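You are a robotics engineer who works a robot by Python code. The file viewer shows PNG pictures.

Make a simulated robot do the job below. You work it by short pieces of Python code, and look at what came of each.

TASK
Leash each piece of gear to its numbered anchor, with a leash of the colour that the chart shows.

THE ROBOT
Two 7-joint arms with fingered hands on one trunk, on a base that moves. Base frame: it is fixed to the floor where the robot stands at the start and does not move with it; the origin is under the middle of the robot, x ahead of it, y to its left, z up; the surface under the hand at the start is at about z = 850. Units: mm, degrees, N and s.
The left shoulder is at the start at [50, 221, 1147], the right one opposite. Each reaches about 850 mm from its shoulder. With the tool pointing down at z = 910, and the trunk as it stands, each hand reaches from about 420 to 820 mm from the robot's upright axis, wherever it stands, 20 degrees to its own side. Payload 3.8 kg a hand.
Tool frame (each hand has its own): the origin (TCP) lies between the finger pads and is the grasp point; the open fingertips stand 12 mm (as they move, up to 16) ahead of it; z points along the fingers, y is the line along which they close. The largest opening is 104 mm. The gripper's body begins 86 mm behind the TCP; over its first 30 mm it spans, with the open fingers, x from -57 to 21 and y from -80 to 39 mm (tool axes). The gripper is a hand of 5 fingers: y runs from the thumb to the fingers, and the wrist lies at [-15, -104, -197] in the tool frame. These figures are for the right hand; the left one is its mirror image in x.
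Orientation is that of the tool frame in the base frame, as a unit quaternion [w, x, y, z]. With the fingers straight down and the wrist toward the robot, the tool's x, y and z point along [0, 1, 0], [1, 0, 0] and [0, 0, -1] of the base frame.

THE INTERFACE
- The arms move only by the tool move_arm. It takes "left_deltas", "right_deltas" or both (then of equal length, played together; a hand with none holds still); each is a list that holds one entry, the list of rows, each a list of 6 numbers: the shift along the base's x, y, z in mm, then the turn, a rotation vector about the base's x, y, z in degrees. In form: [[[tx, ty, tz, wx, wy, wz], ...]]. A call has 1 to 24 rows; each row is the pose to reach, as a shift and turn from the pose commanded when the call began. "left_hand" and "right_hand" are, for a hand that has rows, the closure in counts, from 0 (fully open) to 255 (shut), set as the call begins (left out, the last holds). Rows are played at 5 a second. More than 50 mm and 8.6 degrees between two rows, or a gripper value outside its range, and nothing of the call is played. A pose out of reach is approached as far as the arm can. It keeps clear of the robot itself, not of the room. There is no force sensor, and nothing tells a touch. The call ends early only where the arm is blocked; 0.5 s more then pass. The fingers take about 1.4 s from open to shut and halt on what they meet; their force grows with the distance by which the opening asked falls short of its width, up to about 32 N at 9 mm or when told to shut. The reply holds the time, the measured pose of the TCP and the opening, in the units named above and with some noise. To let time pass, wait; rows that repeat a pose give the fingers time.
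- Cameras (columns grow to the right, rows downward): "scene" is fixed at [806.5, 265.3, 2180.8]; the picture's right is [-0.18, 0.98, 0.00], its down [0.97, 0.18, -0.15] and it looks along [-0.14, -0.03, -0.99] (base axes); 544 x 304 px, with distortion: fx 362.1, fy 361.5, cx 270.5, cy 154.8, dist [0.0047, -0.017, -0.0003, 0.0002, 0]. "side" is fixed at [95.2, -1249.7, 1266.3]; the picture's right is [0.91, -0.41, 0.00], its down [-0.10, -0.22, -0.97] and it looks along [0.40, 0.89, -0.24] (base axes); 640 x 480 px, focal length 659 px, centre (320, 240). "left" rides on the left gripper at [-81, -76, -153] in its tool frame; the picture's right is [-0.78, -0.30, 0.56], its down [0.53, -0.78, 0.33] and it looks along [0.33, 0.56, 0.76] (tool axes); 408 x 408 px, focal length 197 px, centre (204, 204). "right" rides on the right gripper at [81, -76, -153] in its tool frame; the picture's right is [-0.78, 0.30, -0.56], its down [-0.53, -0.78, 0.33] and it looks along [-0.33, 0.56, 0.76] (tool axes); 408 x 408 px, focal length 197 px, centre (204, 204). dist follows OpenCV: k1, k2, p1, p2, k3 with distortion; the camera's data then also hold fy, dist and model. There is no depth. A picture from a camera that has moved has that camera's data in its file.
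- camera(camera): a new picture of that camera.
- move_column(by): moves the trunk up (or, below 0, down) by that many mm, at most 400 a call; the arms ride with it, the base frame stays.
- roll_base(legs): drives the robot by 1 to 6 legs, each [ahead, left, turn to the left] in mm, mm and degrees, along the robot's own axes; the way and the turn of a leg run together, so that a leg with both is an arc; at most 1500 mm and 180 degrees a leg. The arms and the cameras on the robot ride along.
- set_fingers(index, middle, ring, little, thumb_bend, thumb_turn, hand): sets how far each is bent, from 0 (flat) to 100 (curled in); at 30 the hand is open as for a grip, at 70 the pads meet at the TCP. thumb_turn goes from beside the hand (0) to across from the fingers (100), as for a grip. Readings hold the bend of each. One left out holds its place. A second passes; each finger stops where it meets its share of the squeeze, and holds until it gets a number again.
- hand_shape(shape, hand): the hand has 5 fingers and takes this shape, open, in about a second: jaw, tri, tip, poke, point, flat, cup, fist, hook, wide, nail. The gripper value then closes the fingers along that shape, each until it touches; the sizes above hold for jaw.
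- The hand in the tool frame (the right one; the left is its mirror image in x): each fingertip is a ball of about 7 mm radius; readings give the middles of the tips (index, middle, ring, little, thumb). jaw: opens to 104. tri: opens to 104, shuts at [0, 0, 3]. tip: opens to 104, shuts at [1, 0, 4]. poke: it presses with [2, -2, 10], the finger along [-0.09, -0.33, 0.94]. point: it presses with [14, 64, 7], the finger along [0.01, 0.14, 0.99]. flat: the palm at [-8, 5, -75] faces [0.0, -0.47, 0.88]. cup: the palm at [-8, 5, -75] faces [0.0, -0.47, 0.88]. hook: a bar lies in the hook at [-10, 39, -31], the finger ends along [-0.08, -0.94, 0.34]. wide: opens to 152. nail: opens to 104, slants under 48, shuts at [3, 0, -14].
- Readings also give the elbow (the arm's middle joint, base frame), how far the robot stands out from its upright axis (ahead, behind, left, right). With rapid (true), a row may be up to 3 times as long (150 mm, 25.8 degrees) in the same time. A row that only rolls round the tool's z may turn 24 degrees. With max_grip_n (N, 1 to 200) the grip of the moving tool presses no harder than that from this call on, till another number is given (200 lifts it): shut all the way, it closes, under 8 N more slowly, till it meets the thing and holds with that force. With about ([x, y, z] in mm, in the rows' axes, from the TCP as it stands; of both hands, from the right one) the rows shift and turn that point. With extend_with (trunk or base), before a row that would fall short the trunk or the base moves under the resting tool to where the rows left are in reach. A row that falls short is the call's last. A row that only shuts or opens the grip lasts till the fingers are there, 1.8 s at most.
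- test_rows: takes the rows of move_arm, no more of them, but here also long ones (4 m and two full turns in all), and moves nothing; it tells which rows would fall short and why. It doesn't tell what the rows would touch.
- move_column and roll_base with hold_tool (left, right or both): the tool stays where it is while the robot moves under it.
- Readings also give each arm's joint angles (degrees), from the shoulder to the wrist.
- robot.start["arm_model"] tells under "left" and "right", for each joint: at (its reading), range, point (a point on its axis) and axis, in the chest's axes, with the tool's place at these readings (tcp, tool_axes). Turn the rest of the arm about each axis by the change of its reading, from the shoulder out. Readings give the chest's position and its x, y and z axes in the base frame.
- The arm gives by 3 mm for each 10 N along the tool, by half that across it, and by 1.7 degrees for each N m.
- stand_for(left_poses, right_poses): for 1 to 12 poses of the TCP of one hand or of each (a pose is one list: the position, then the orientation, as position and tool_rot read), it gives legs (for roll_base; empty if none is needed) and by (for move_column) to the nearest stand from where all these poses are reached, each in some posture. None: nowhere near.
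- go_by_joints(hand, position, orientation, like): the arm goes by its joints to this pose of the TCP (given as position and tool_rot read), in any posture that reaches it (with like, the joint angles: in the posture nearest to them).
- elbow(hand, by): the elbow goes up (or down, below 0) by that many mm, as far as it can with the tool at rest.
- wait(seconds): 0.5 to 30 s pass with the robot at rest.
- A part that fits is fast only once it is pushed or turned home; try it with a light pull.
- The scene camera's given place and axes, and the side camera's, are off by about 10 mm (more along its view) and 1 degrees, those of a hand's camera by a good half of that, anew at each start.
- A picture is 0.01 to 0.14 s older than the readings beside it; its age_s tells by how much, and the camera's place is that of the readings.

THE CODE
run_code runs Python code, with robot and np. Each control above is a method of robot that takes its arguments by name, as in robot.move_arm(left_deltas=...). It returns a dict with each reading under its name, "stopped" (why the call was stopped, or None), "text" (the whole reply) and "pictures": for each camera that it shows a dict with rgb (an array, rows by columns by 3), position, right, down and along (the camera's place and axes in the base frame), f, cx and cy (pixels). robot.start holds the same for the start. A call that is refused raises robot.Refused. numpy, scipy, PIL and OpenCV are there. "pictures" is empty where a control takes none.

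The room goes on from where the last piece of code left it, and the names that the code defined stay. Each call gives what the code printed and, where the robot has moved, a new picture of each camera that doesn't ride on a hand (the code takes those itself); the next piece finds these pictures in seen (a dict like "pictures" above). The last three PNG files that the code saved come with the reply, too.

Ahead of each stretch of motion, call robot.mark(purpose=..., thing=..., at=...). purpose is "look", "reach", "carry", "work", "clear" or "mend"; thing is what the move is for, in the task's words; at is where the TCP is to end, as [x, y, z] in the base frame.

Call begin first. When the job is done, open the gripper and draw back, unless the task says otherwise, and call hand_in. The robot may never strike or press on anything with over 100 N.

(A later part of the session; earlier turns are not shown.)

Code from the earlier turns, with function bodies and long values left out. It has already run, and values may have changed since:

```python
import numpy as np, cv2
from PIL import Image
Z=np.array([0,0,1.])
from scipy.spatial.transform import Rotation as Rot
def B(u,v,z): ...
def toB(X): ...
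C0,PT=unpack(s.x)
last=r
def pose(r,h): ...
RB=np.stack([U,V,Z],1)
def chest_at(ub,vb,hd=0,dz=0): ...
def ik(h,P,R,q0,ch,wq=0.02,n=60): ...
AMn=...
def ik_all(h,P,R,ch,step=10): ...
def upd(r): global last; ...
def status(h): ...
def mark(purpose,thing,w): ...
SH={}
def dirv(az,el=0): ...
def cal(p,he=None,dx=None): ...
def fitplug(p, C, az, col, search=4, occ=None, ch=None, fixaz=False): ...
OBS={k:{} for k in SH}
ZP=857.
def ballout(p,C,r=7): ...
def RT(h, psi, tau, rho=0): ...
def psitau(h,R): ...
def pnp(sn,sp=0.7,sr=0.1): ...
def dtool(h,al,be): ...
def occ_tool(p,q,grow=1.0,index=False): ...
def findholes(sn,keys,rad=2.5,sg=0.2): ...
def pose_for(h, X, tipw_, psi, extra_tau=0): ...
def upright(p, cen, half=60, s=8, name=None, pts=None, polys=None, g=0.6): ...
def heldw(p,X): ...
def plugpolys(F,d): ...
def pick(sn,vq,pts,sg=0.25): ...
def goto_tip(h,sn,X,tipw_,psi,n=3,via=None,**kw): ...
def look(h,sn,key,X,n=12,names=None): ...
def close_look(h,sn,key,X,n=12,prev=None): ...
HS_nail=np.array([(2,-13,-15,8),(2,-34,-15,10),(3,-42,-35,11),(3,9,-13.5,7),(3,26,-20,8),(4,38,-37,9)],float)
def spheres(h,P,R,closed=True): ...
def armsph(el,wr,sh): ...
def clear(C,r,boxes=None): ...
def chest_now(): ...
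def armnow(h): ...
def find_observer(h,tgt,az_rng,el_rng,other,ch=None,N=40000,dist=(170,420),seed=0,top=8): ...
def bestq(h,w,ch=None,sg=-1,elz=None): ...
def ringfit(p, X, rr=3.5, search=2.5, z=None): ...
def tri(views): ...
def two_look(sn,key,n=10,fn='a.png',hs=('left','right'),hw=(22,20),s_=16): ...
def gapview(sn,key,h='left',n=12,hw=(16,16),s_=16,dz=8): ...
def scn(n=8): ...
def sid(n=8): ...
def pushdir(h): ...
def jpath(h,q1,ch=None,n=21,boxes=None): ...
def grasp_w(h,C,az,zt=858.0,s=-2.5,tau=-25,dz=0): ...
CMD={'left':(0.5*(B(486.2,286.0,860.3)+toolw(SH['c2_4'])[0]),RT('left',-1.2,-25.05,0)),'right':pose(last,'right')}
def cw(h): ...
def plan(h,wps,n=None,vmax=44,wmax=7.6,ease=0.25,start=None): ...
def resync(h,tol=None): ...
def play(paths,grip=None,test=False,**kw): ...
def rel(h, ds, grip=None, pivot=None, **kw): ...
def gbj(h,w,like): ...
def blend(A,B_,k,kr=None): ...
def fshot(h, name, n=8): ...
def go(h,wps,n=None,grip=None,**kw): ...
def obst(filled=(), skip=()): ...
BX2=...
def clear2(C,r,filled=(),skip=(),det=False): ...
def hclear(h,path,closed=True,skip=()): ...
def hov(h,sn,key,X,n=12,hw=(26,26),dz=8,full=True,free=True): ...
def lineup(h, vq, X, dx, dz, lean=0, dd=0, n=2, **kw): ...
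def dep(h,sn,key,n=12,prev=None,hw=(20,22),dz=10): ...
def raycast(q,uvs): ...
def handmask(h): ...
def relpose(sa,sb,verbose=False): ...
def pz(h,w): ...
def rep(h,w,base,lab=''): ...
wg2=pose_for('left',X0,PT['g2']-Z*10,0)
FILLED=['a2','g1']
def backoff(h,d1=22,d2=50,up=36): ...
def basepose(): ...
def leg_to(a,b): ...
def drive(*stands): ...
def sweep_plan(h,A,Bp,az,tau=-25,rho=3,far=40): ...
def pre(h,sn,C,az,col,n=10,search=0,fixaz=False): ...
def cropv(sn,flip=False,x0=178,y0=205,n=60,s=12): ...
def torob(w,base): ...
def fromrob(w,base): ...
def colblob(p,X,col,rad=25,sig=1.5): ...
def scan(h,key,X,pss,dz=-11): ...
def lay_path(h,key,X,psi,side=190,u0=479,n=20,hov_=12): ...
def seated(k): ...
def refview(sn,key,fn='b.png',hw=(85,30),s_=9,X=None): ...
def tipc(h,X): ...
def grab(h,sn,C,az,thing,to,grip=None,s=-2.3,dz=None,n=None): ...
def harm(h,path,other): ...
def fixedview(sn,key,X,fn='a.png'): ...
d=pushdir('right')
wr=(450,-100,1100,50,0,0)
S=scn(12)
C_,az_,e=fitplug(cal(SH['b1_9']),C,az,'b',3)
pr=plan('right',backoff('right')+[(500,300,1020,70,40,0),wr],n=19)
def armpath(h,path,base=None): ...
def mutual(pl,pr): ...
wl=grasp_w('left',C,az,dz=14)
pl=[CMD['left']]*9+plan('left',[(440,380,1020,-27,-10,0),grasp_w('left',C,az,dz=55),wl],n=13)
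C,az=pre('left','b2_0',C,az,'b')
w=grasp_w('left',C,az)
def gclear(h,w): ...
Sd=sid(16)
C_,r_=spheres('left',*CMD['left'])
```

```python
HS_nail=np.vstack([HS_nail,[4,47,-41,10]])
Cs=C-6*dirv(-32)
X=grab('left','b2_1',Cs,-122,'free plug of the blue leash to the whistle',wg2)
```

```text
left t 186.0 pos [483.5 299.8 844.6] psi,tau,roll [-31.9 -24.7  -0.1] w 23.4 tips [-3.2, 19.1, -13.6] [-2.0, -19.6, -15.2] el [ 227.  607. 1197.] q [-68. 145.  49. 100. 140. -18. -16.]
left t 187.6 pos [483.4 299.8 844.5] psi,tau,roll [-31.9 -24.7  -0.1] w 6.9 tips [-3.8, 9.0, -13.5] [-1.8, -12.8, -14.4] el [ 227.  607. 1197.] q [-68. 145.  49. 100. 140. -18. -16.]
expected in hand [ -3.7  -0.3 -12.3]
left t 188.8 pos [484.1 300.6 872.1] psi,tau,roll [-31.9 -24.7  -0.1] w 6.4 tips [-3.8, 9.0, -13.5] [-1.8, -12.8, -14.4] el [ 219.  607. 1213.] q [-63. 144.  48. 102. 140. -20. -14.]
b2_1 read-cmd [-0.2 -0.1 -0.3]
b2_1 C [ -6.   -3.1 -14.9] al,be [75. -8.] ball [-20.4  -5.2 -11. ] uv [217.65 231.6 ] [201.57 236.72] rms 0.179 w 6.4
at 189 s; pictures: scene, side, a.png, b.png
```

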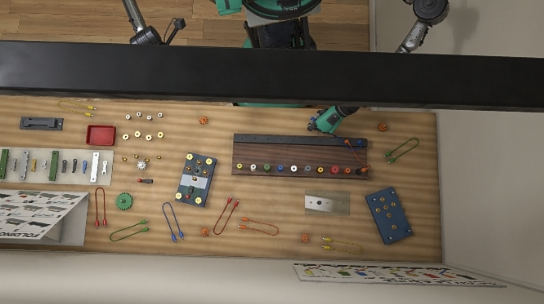

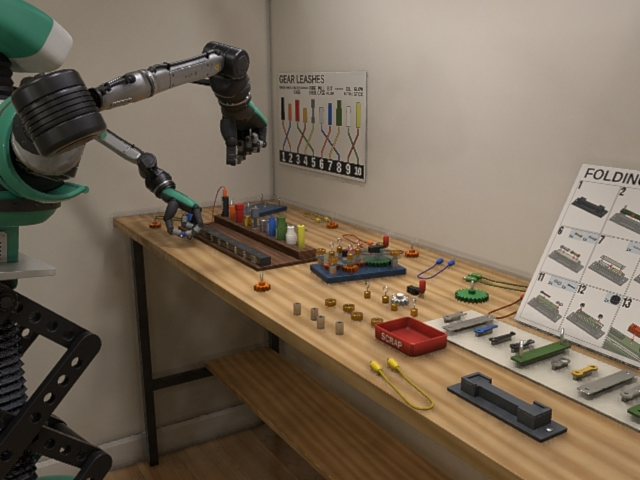

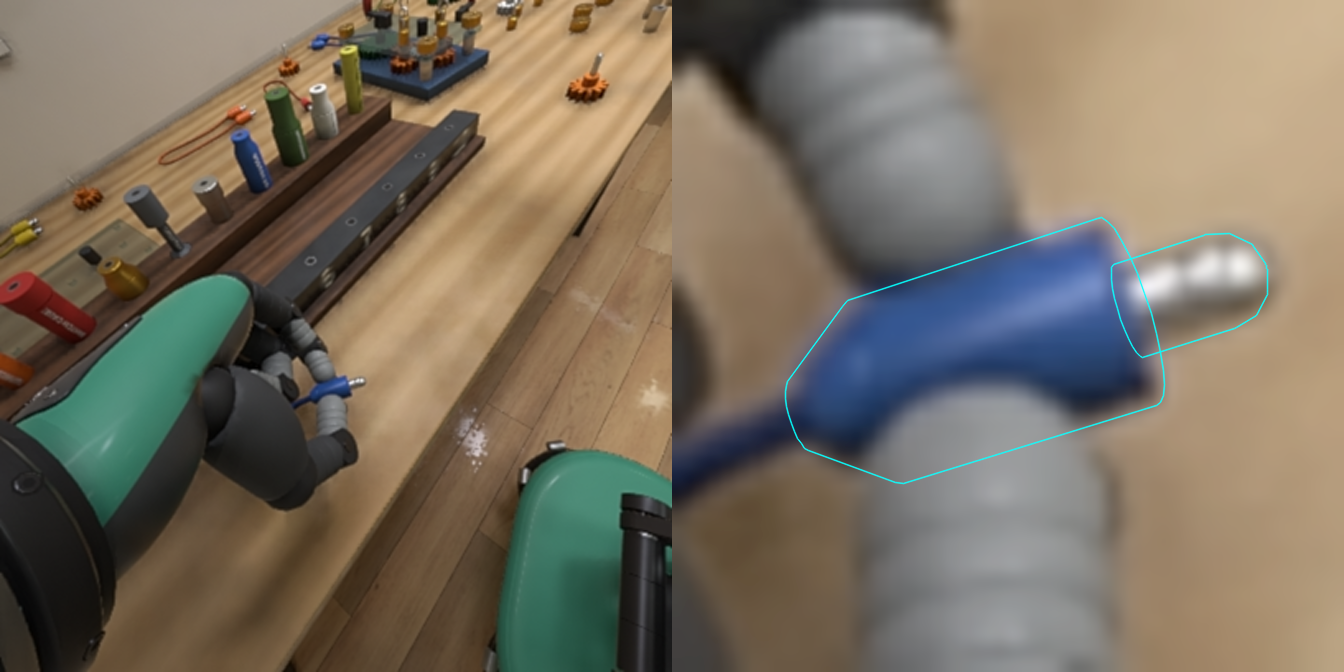

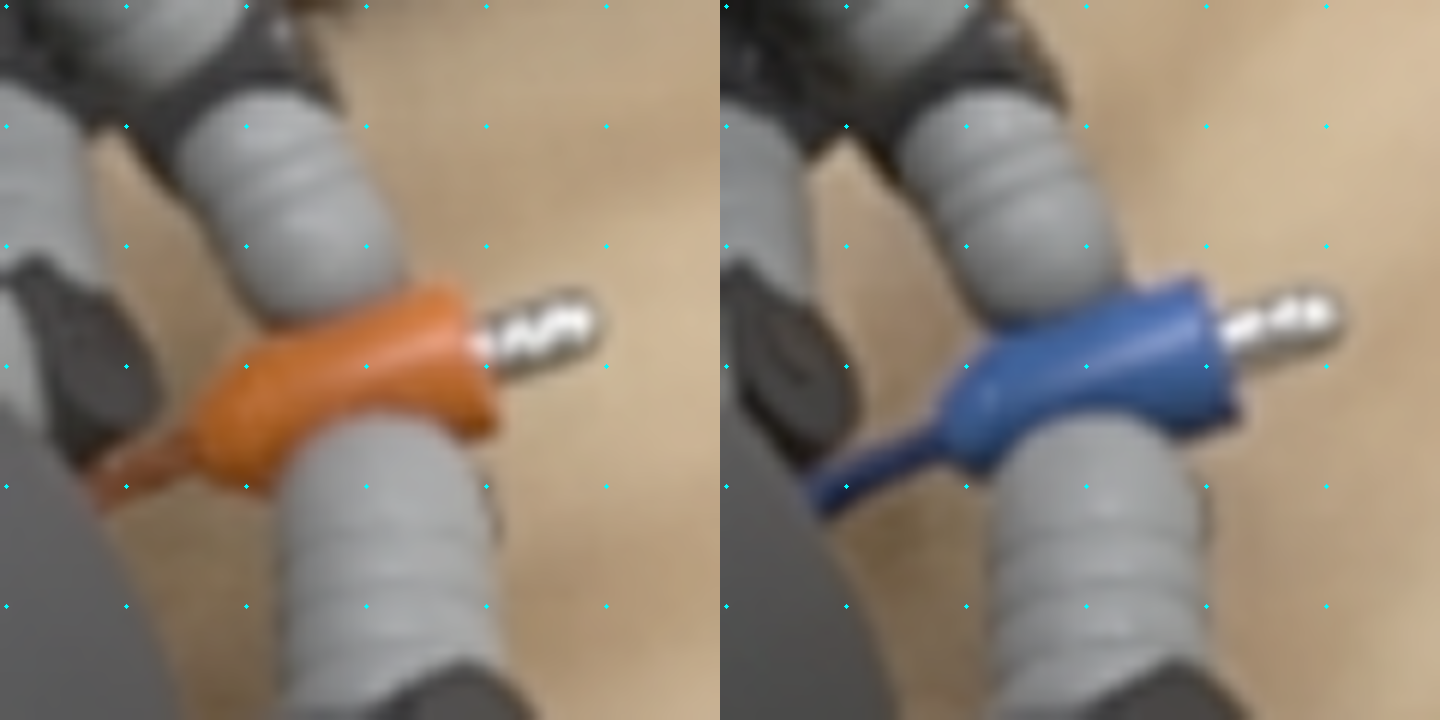

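```python
X=np.array([-4.7,-0.8,-10.6,65,-1.4])
def pclear(h,X,path,skip=()):
    return [round(clear2((P+R@(X[:3]+16*dtool(h,*X[3:])))[None],np.array([3.]),FILLED,skip)) for P,R in path]
def gear_path(h,key,X,psi,hov_=10,zc=992,n=20):
    wg=pose_for(h,X,PT[key]+Z*hov_,psi); c0=cw(h); m=lambda f:c0[3]+f*(psi-c0[3])
    return plan(h,[(c0[0]+14,c0[1]+0.1*(wg[1]-c0[1]),935,m(0.1),-12,0),(0.5*(c0[0]+wg[0]),0.5*(c0[1]+wg[1]),zc,m(0.55),28,0),(wg[0]-7,wg[1]-7,max(wg[2]+28,975),psi,wg[4]-4,wg[5]),wg],n=n),wg
pl,wg=gear_path('left','g2',X,-20); print(np.round(wg,1)); print(hclear('left',pl),pclear('left',X,pl)); print([round(np.linalg.norm(P-PT['a1']-Z*22)) for P,R in pl])
play({'left':pl},test=True)
```

```text
[677.8 437.4 944.2 -20.   65.   -1.4]
[ 18.  26.  41.  62.  76.  85.  94. 102. 103.  98.  92.  84.  73.  64.  56.  50.  42.  29.  24.  23.] [31, 38, 54, 78, 85, 89, 93, 96, 100, 103, 98, 90, 73, 57, 46, 39, 35, 18, 10, 9]
[193, 191, 185, 180, 173, 167, 161, 155, 150, 145, 140, 135, 132, 131, 133, 136, 136, 130, 128, 128]
20 rows: left hand would fall short: row 11, 12, 13, 14, 15, 16, 17, 18, 19, 20 (row 11: joint 1, 2 at its end (1 is at the shoulder); short by 4.0 mm and 1.0 degrees; another posture of the arm reaches the last pose; with extend_with the robot looks for a place from which the rows are in reach)
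left fingertips at the last pose, as now bent (base frame): [[617.0, 511.0, 947.0], [598.0, 481.0, 976.0], [595.0, 482.0, 995.0], [594.0, 483.0, 1008.0], [596.0, 516.0, 949.0]]
at 189 s; pictures: scene, side
```

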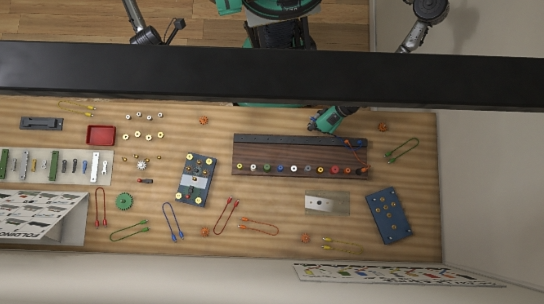

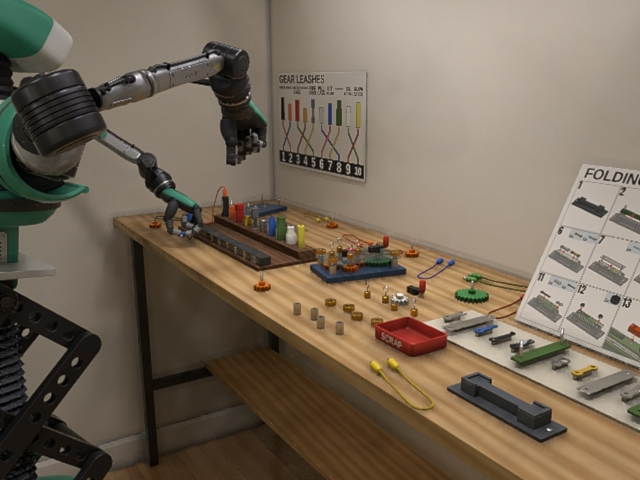

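```python
for w1 in[(560,380,1010,-25,25,0),(500,400,1010,-30,0,0),(640,420,1010,-20,50,0)]:
    sols=[s_ for s_ in ik_all('left',B(*w1[:3]),RT('left',*w1[3:]),chest_now(),15) if s_[0][1]<88 and s_[1]>12]
    best=[]
    for s_ in sols:
        J=jpath('left',s_[0],n=11); dist=np.linalg.norm(J[:,:3]-toB(PT['a1'])-[0,0,22],axis=1)
        best.append((round(dist.max()),round(J[:,3].min()),s_[0].round().astype(int).tolist(),J[5,:3].round().tolist()))
    best.sort(); print(w1); [print('  ',b) for b in best[:3]]
for base in[(0,50,0),(20,80,0),(30,100,-5),(40,60,-8)]:
    for lab,w in[('now',cw('left')),('g2',wg)]:
        o=[s_ for s_ in ik_all('left',B(*w[:3]),RT('left',*w[3:]),chest_at(*base),6) if s_[0][1]>90 and s_[0][0]<60 and s_[0][5]<0]
        b=max(o,key=lambda s_:s_[1]) if o else None; print(base,lab,None if b is None else (b[0].round().astype(int).tolist(),round(b[1]),b[2].round()))
```

```text
(560, 380, 1010, -25, 25, 0)
   (245, -11, [141, 26, -132, 107, 76, -43, 41], [460.0, 607.0, 923.0])
   (256, -12, [129, 33, -118, 107, 69, -54, 37], [435.0, 639.0, 920.0])
   (265, -8, [114, 37, -102, 107, 62, -64, 31], [415.0, 661.0, 917.0])
(500, 400, 1010, -30, 0, 0)
   (243, 11, [75, 48, -54, 110, 75, -76, 11], [405.0, 652.0, 956.0])
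   (246, 12, [62, 39, -37, 110, 66, -87, 7], [396.0, 650.0, 945.0])
   (247, 3, [94, 54, -76, 110, 84, -65, 13], [411.0, 658.0, 965.0])
(640, 420, 1010, -20, 50, 0)
   (299, -39, [124, 18, -123, 91, 51, -64, 39], [417.0, 663.0, 834.0])
   (316, -41, [113, 23, -109, 91, 43, -71, 31], [398.0, 698.0, 840.0])
   (327, -39, [101, 25, -94, 91, 34, -77, 23], [383.0, 726.0, 845.0])
(0, 50, 0) now ([-47, 113, 30, 101, 147, -33, -33], 17, array([ 171.,  534., 1199.]))
(0, 50, 0) g2 ([-59, 140, 38, 90, 24, -59, 47], 7, array([ 276.,  445., 1217.]))
(20, 80, 0) now ([-48, 110, 33, 108, 136, -30, -22], 18, array([ 182.,  569., 1192.]))
(20, 80, 0) g2 ([-60, 139, 42, 96, 23, -65, 46], 6, array([ 295.,  479., 1213.]))
(30, 100, -5) now ([-32, 101, 19, 116, 123, -30, -12], 28, array([ 188.,  594., 1178.]))
(30, 100, -5) g2 ([-54, 134, 35, 103, 23, -70, 49], 12, array([ 319.,  494., 1226.]))
(40, 60, -8) now ([39, 98, -53, 116, 126, -35, -20], 28, array([ 168.,  560., 1172.]))
(40, 60, -8) g2 ([-45, 125, 25, 108, 19, -67, 50], 21, array([ 310.,  480., 1231.]))
at 189 s; pictures: none, as the robot has not moved
```

```python
def drive(*stands,hold=None):
    a=basepose(); legs=[]
    for b in stands: legs.append(leg_to(a,np.array(b,float))); a=np.array(b,float)
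    r=upd(robot.roll_base(legs=legs,**({'hold_tool':hold} if hold else {}))); print('legs',np.round(legs).tolist(),'base',basepose().round(1),'stands out',last['stands out'])
    for h in CMD: CMD[h]=pose(last,h)
    if r.get('stopped'): print(r['text']); raise RuntimeError('base stopped')
    return r
drive((10,40,-8),hold='left'); status('left'); status('right')
p=fshot('left','b2_2'); findholes('b2_2',['a6','a7','a8','a9','a10']); pnp('b2_2')
pl,wg=gear_path('left','g2',X,-20); print(hclear('left',pl)); play({'left':pl},test=True)
```

```text
legs [[-31.0, -130.0, -23.0]] base [ 6.7 40.3 -7.9] stands out [497.0, 367.0, 574.0, 554.0]
left t 193.1 pos [481.4 304.  872.7] psi,tau,roll [-31.6 -25.1  -0. ] w 5.3 tips [-4.4, 9.6, -12.8] [-3.0, -13.8, -15.8] el [ 141.  539. 1130.] q [-44.  86.  36. 107. 120. -45. -19.]
right t 193.1 pos [ 294.  -373.9 1099.6] psi,tau,roll [27.3 -0.  -0. ] w 19.6 tips [2.4, 16.2, -13.0] [3.1, -17.7, -15.1] el [-114. -433. 1221.] q [ 73. 120. -45. 125. 128. -67. -24.]
b2_2 read-cmd [-0.3 -0.1 -0.2]
pnp b2_2 5 [ 0.11 -0.14 -0.16  0.02  0.01 -0.02] rms 0.76 {'a10': [0.7, 2.2]}
[ 20.  27.  43.  62.  76.  86.  94. 102. 103.  98.  92.  85.  73.  64.  56.  50.  42.  29.  24.  23.]
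20 rows: every row is in reach
at 193 s; pictures: scene, side
```

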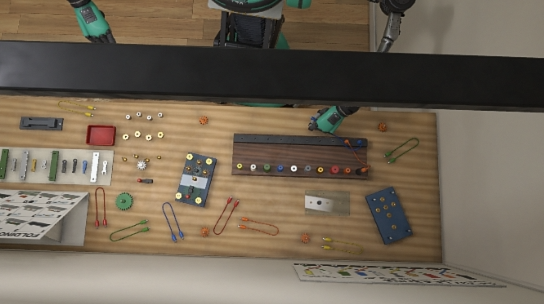

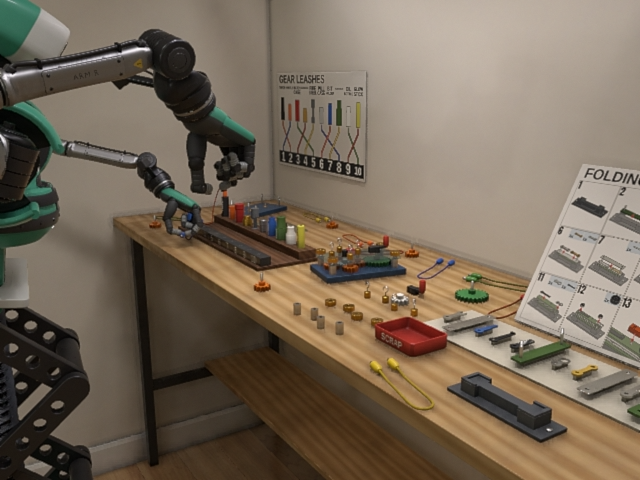

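```python
OBS['b2_2'].pop('a10')
mark('carry','free plug of the blue leash to the whistle',pose_for('left',X,PT['g2']-Z*8,-20))
play({'left':pl},grip={'left':255},max_grip_n=12); status('left')
vq=hov('left','b2_3','g2',X,dz=14)
Image.fromarray(np.hstack([cropv('b2_1',False,170),cropv('b2_3',False,170)])).save('c.png')
```

```text
left t 197.6 pos [678.9 437.2 943. ] psi,tau,roll [-20.1  65.   -1.5] w 4.6 tips [-3.7, 8.6, -13.3] [-4.0, -13.1, -15.2] el [ 283.  460. 1214.] q [-53. 124.  33.  98.  18. -62.  45.]
b2_3 read-cmd [ 1.  -0.1 -1.6]
tip-hole [ 0.28 -0.05  9.52] w 4.6 [-3.7, 8.6, -13.3] [-4.0, -13.1, -15.2]
at 198 s; pictures: scene, side, a.png, b.png, c.png
```

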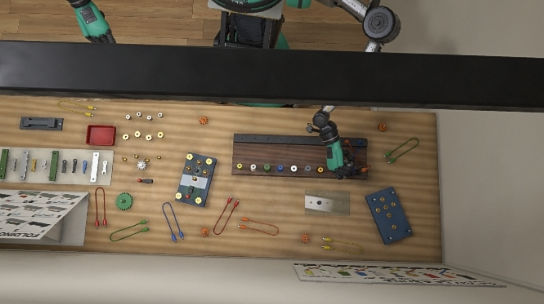

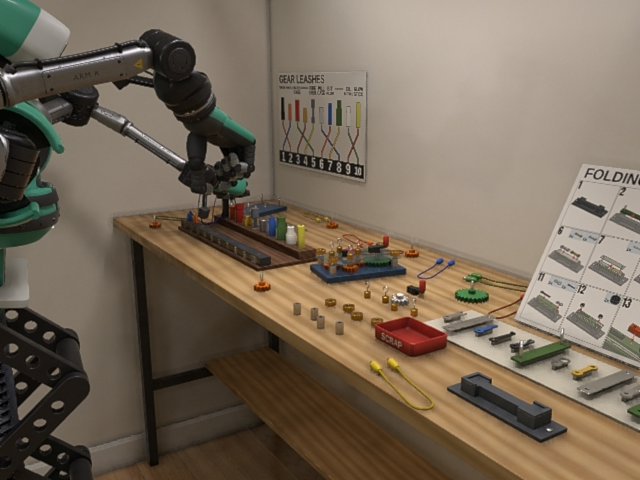

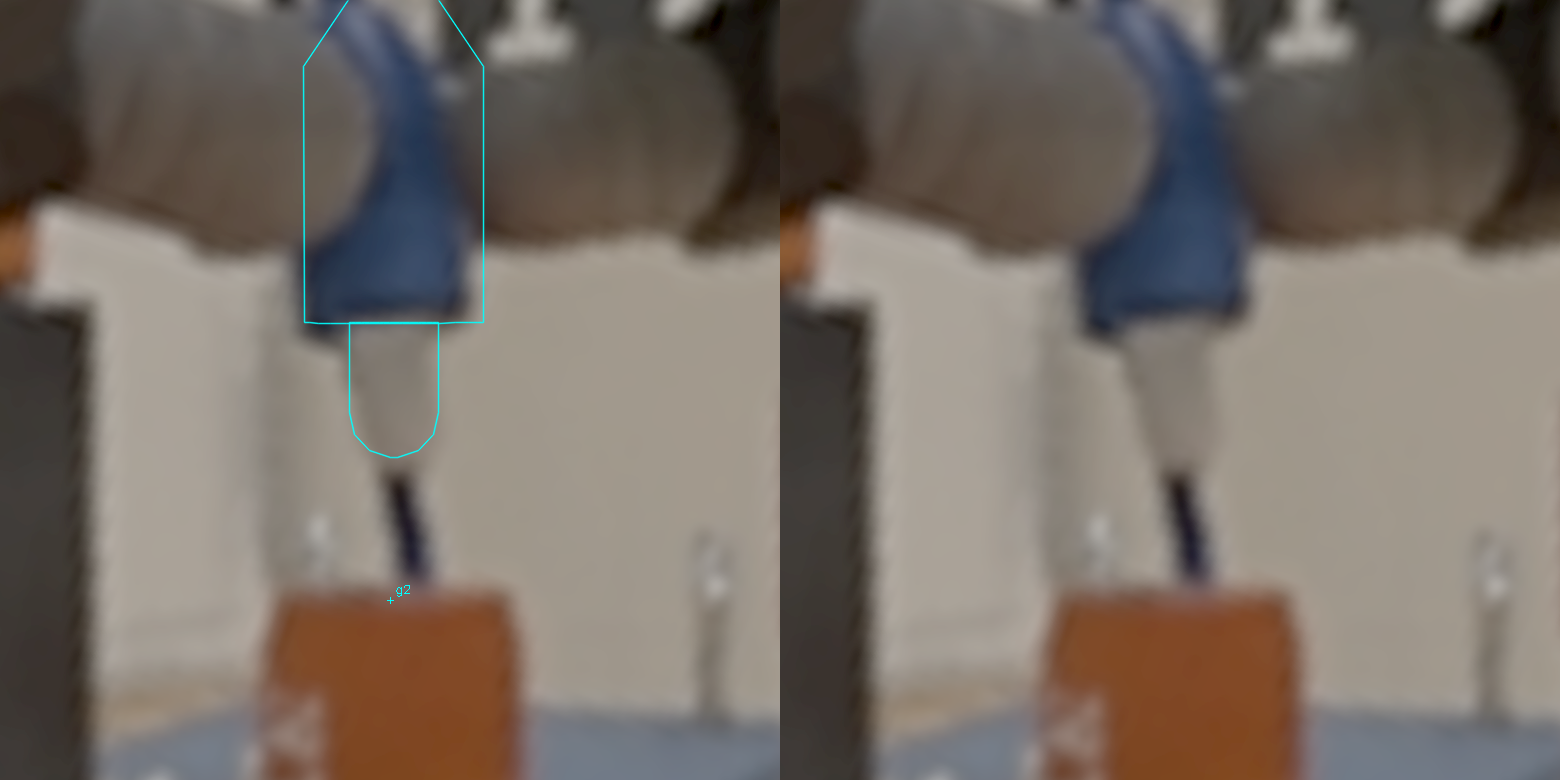

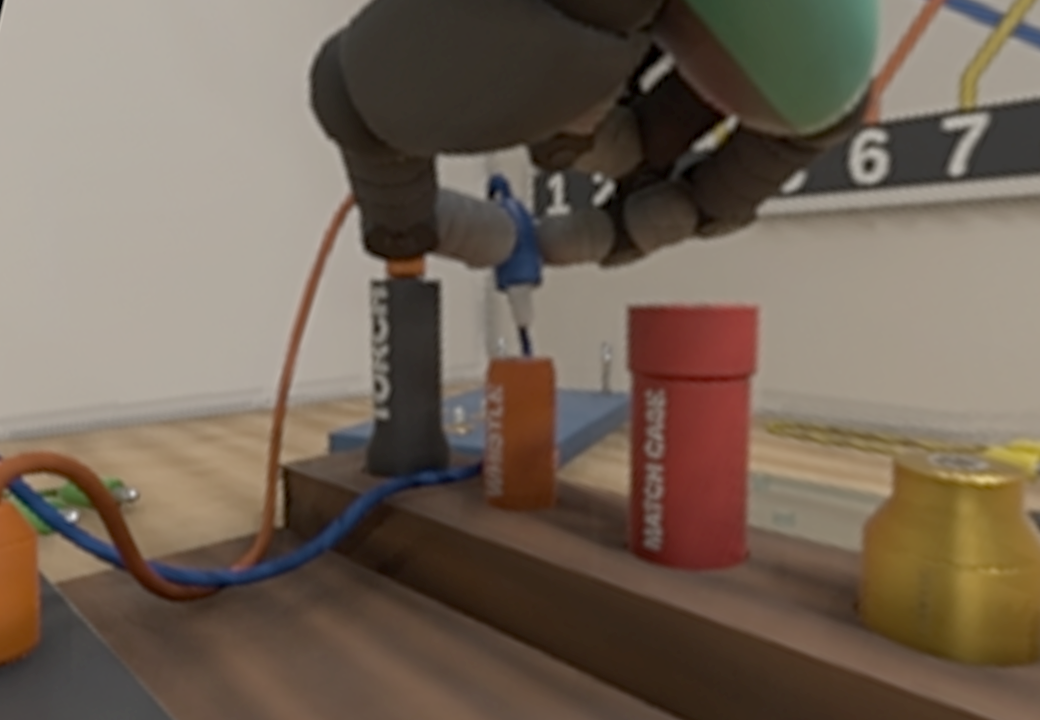

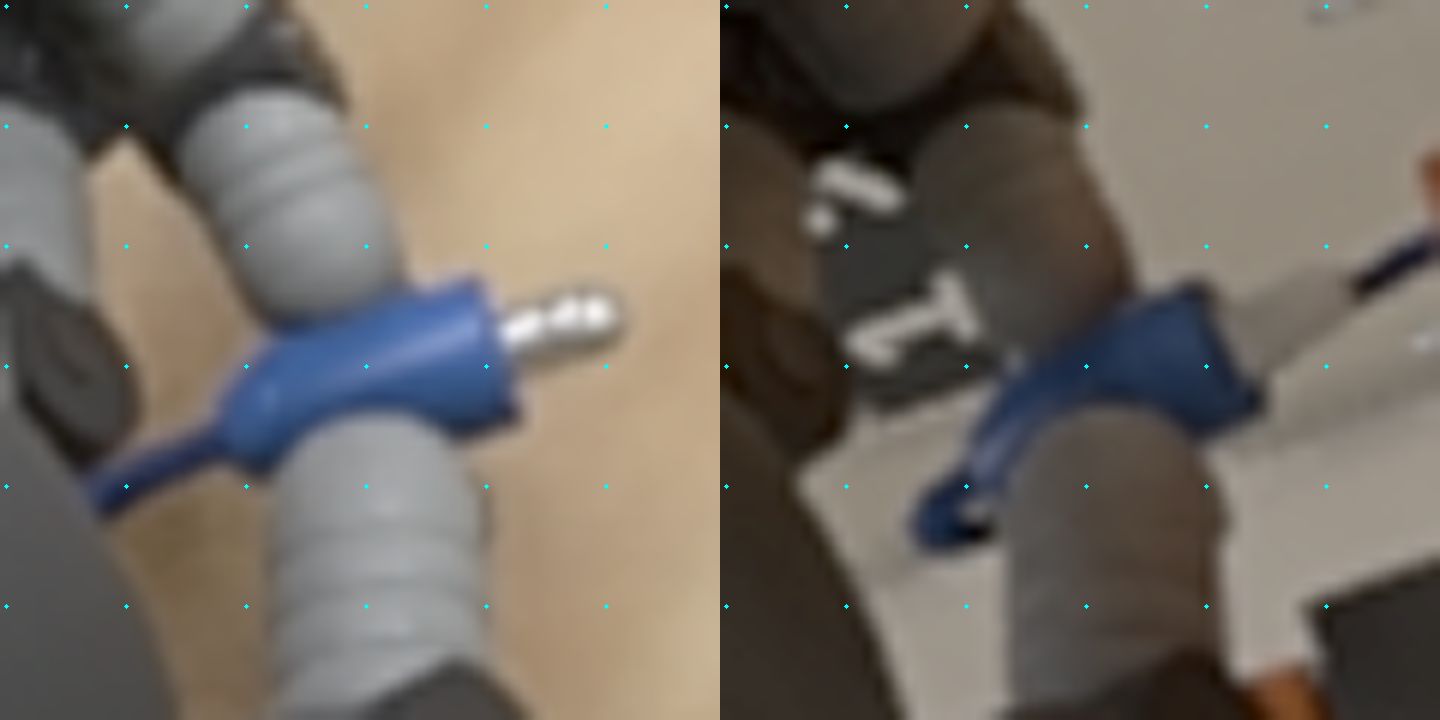

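```python
r_=toB(vq['right']); a=toB(vq['along'])*[1,1,0]; a/=np.linalg.norm(a); print(a,r_)
tip=tipc('left',X)+RB@(-1.6*a+0.4*r_)
for ln,pt in[(7,0),(7,3),(7,6),(5,3)]:
    dR=Rot.from_rotvec(np.radians(RB@(ln*a+pt*r_))).as_matrix(); P,R=CMD['left']; P2=tip+dR@(P-tip)+RB@(1.6*a-0.5*r_+[0,0,-7.9-11]); R2=dR@R
    print(ln,pt,np.round(psitau('left',R2),1),clear2(*spheres('left',P2,R2),FILLED,('g2',),True))
fixedview('b2_3','g2',X)
```

```text
[ 0.71  0.7  -0.  ] [ 0.7  -0.71  0.  ]
7 0 [-20.   67.9   4.9] (np.float64(3.3), 2, [673.0, 379.0, 930.0, 14.0], np.float64(14.9))
7 3 [-20.   70.6   3.6] (np.float64(1.7), 2, [673.0, 379.0, 930.0, 14.0], np.float64(5.6))
7 6 [-20.   73.3   2.3] (np.float64(0.4), 2, [673.0, 379.0, 930.0, 14.0], np.float64(-3.3))
5 3 [-20.1  69.8   1.8] (np.float64(2.7), 2, [673.0, 379.0, 930.0, 14.0], np.float64(5.6))
at 198 s; pictures: a.png
```

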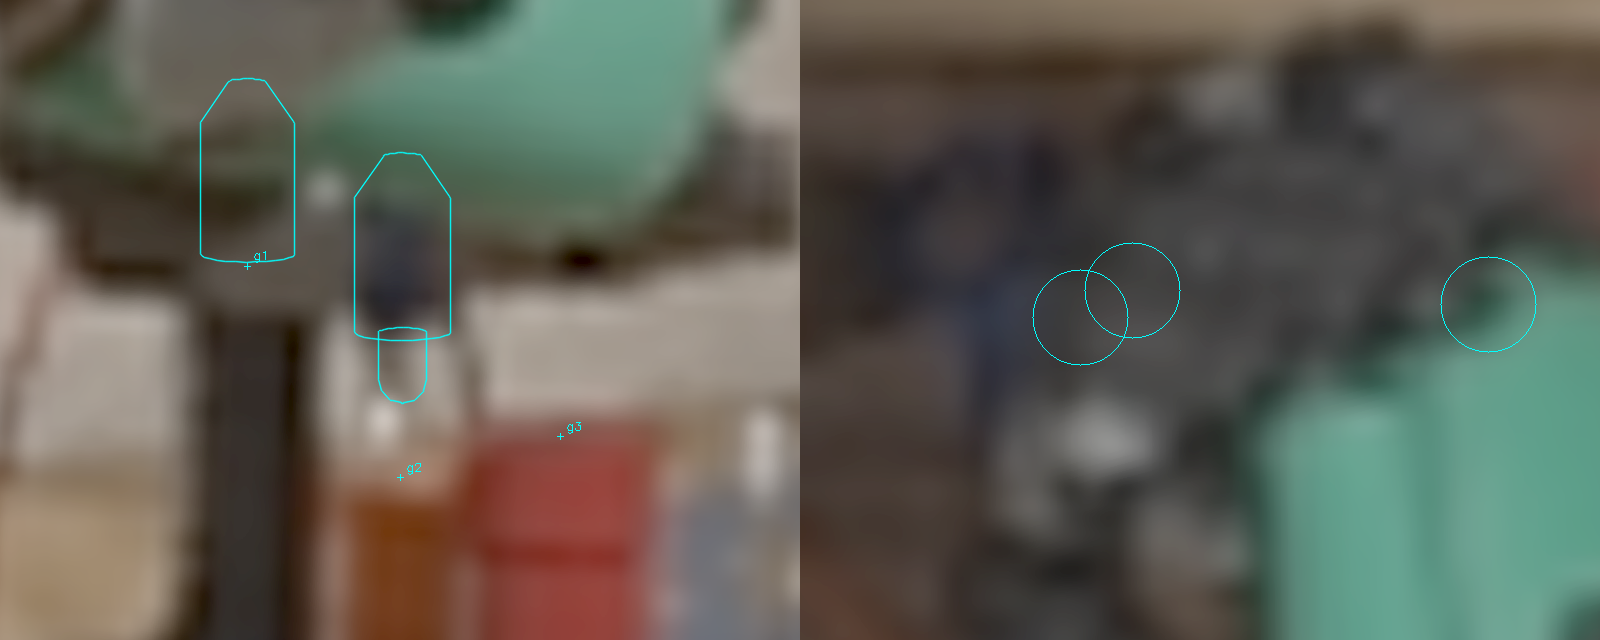

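```python
mark('work','blue leash plug into the whistle',pose_for('left',X,PT['g2']-Z*8,-20))
rv=7*a+2*r_; sh=1.2*a-0.5*r_
rel('left',[(*(sh*0.6+[0,0,-2]),*(rv*0.6)),(*(sh+[0,0,-6]),*rv),(*(sh+[0,0,-10.2]),*rv)],pivot=tip); status('left')
i0=dep('left','b2_4','g2',hw=(24,24))
```

```text
left t 198.8 pos [679.3 436.2 934. ] psi,tau,roll [-20.1  69.8   3.9] w 4.6 tips [-3.7, 8.6, -13.3] [-4.0, -13.1, -15.2] el [ 299.  446. 1213.] q [-55. 128.  32.  96.  20. -64.  42.]
b2_4 lag(read-cmd) [-0.7 -0.1 -0.5] w 4.6 [-3.7, 8.6, -13.3] [-4.0, -13.1, -15.2]
at 199 s; pictures: scene, side, a.png
```

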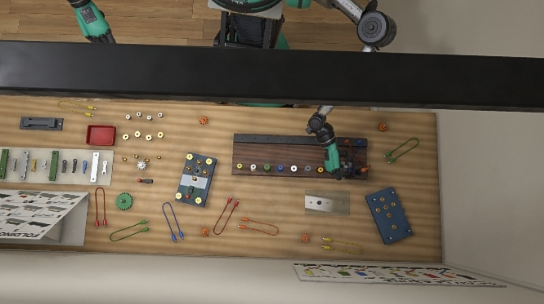

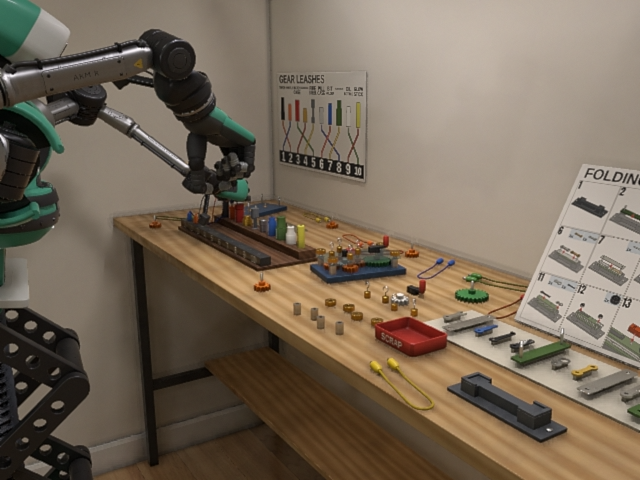

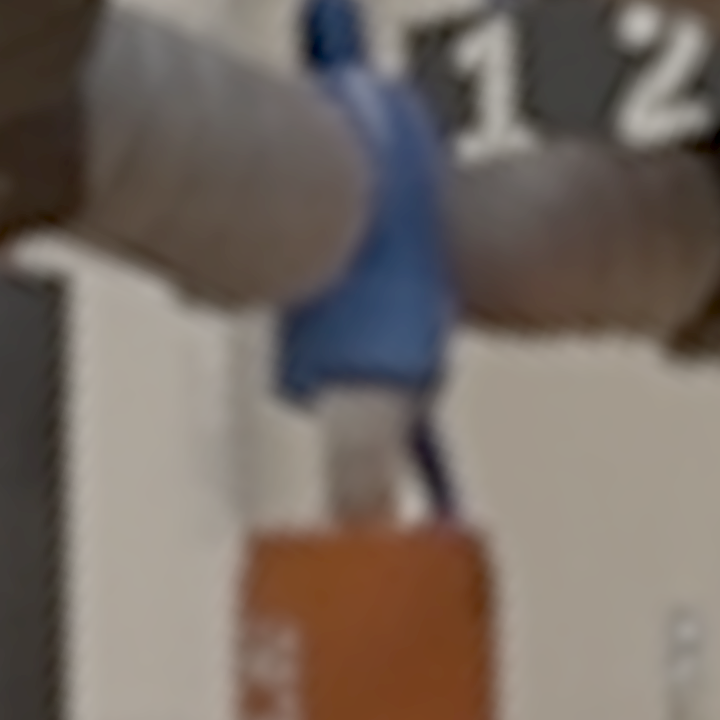

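```python
d=pushdir('left'); print(d)
rel('left',[tuple(d*[0,0,1.2]),tuple(d*[0,0,2.4])])
i1=dep('left','b2_5','g2',prev=i0,hw=(24,24)); relpose('b2_4','b2_5',True)
```

```text
[ 0.09  0.27 -1.  ]
b2_5 lag(read-cmd) [-0.1 -0.7  1.4] w 3.6 [-3.7, 8.6, -13.3] [-2.7, -13.3, -15.0]
b2_4 b2_5 190 shift [ 0.36 -0.06 -1.45] turn [-0.09 -0.05 -0.02] med 0.10
at 200 s; pictures: scene, side, a.png
```

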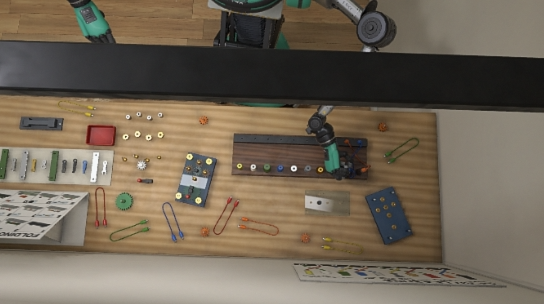

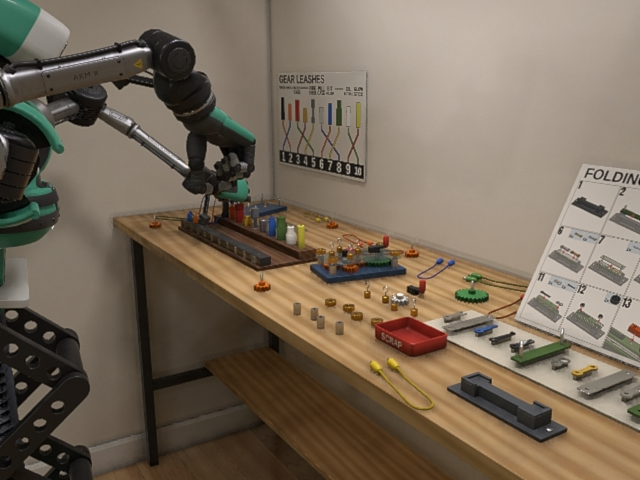

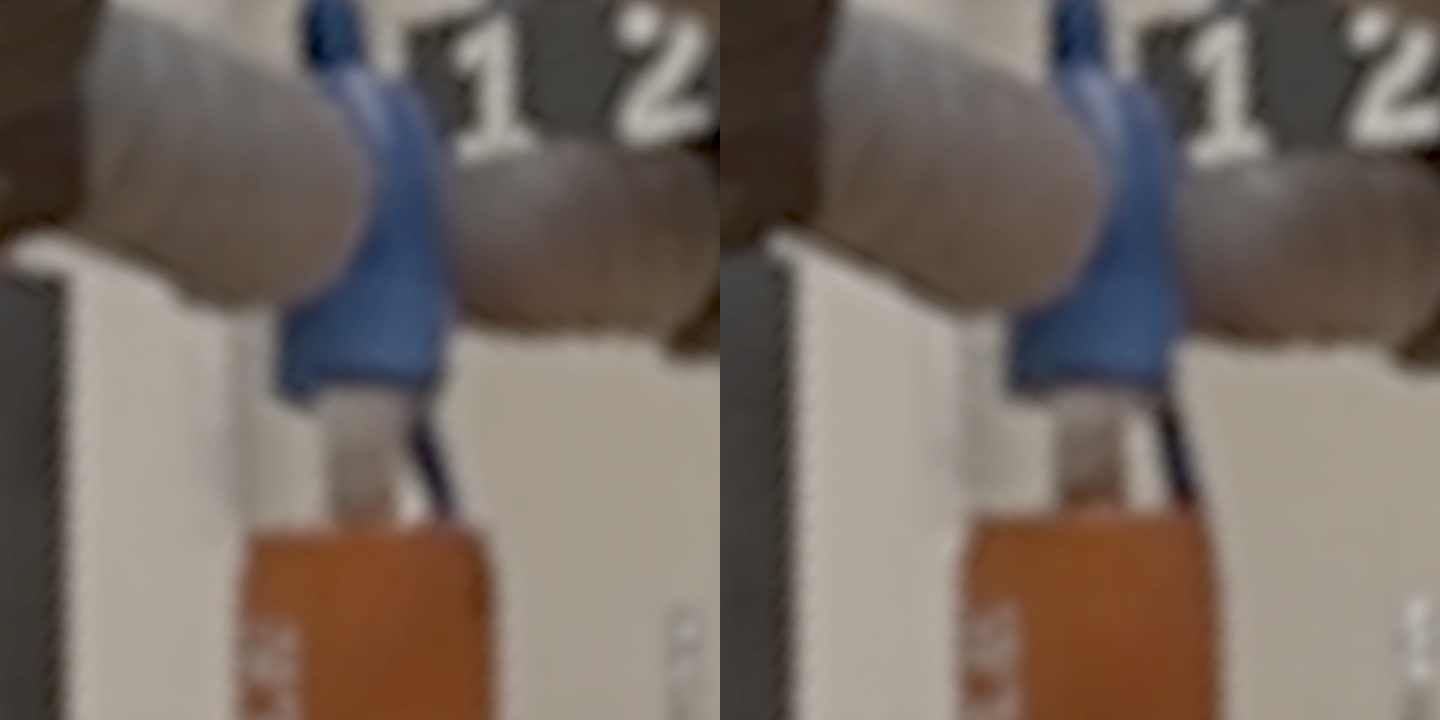

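```python
rel('left',[tuple(d*[0,0,0.5]),tuple(d*[0.5,0.5,2]),tuple(d*[1,1,4]),tuple(d*[1.5,1.5,6])],grip=255,max_grip_n=200)
i2=dep('left','b2_6','g2',prev=i1,hw=(24,24)); relpose('b2_5','b2_6',True)
upright(cal(SH['b2_6']),PT['g2'],(130,60),5,'b.png',g=0.7);
```

```text
b2_6 lag(read-cmd) [-0.2 -0.1  4.7] w 2.8 [-3.7, 8.6, -13.3] [-3.2, -12.1, -15.0]
b2_5 b2_6 186 shift [ 0.36 -0.09 -2.59] turn [ 0.04 -0.18 -0.01] med 0.17
at 201 s; pictures: scene, side, a.png, b.png
```

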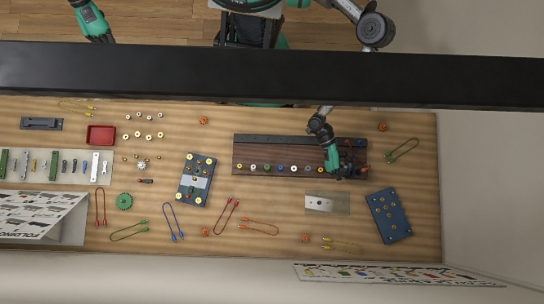

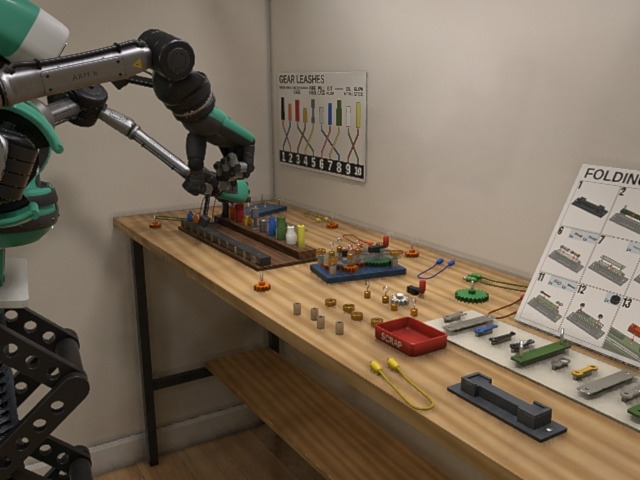

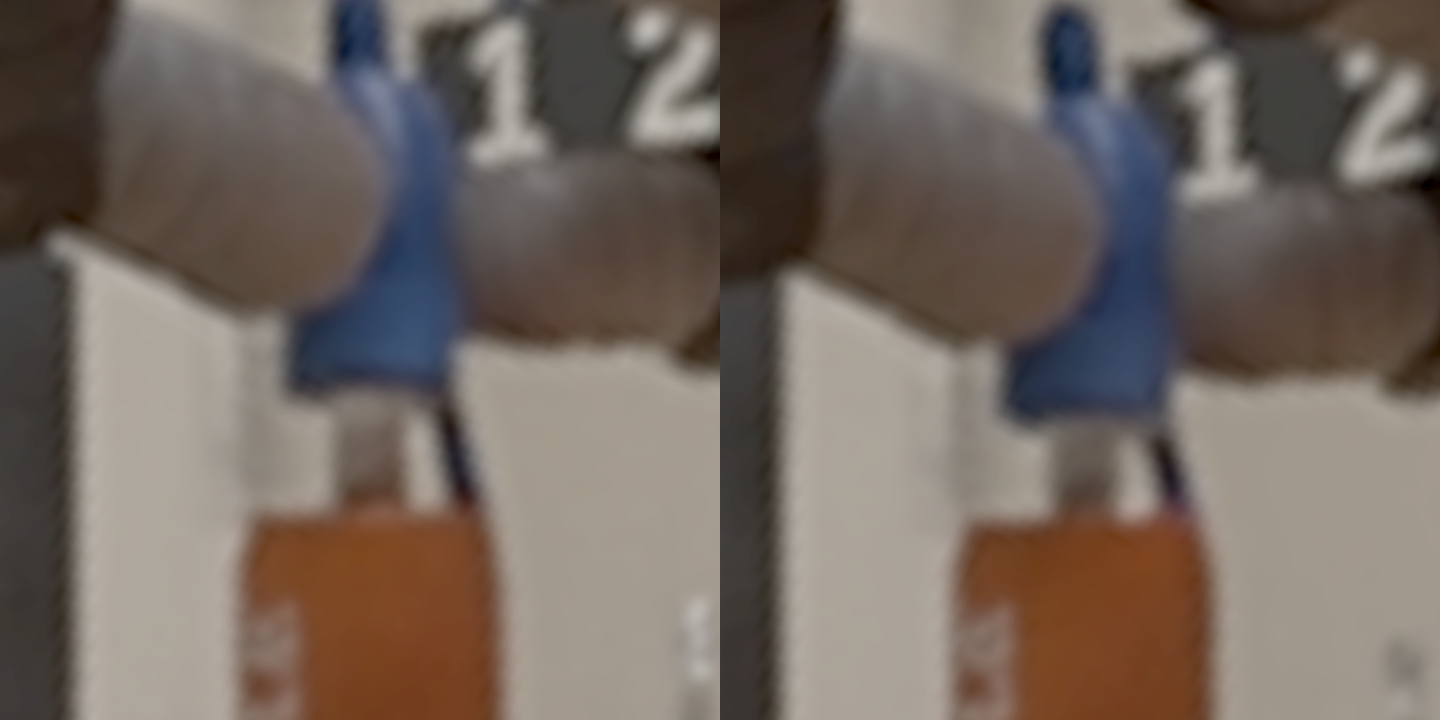

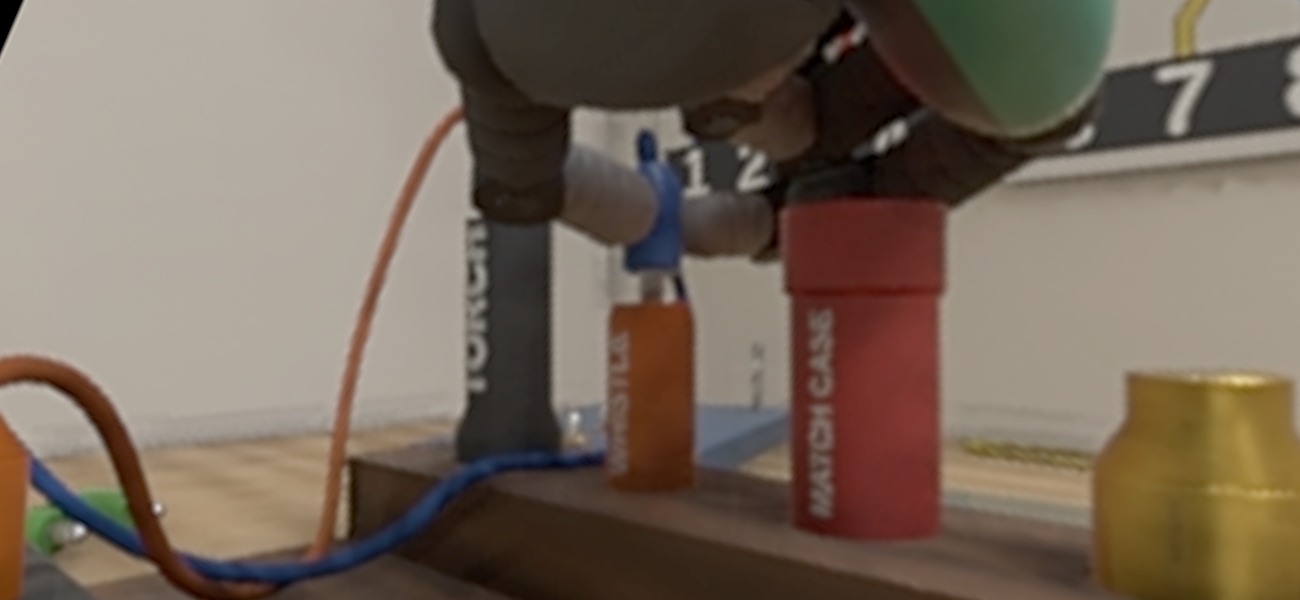

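```python
rel('left',[tuple(d*[1.2,1.2,3]),tuple(d*[2.4,2.4,6]),tuple(d*[3,3,8.7])])
i3=dep('left','b2_7','g2',prev=i2,hw=(24,24)); relpose('b2_6','b2_7',True)
upright(cal(SH['b2_7']),PT['g2'],(130,60),5,'b.png',g=0.7);
```

```text
b2_7 lag(read-cmd) [ 0.6 -2.1  6.3] w 2.7 [-3.7, 8.6, -13.3] [-1.9, -12.7, -14.4]
b2_6 b2_7 170 shift [ 0.19 -0.58 -6.4 ] turn [-0.02  0.03  0.02] med 0.21
at 202 s; pictures: scene, side, a.png, b.png
```

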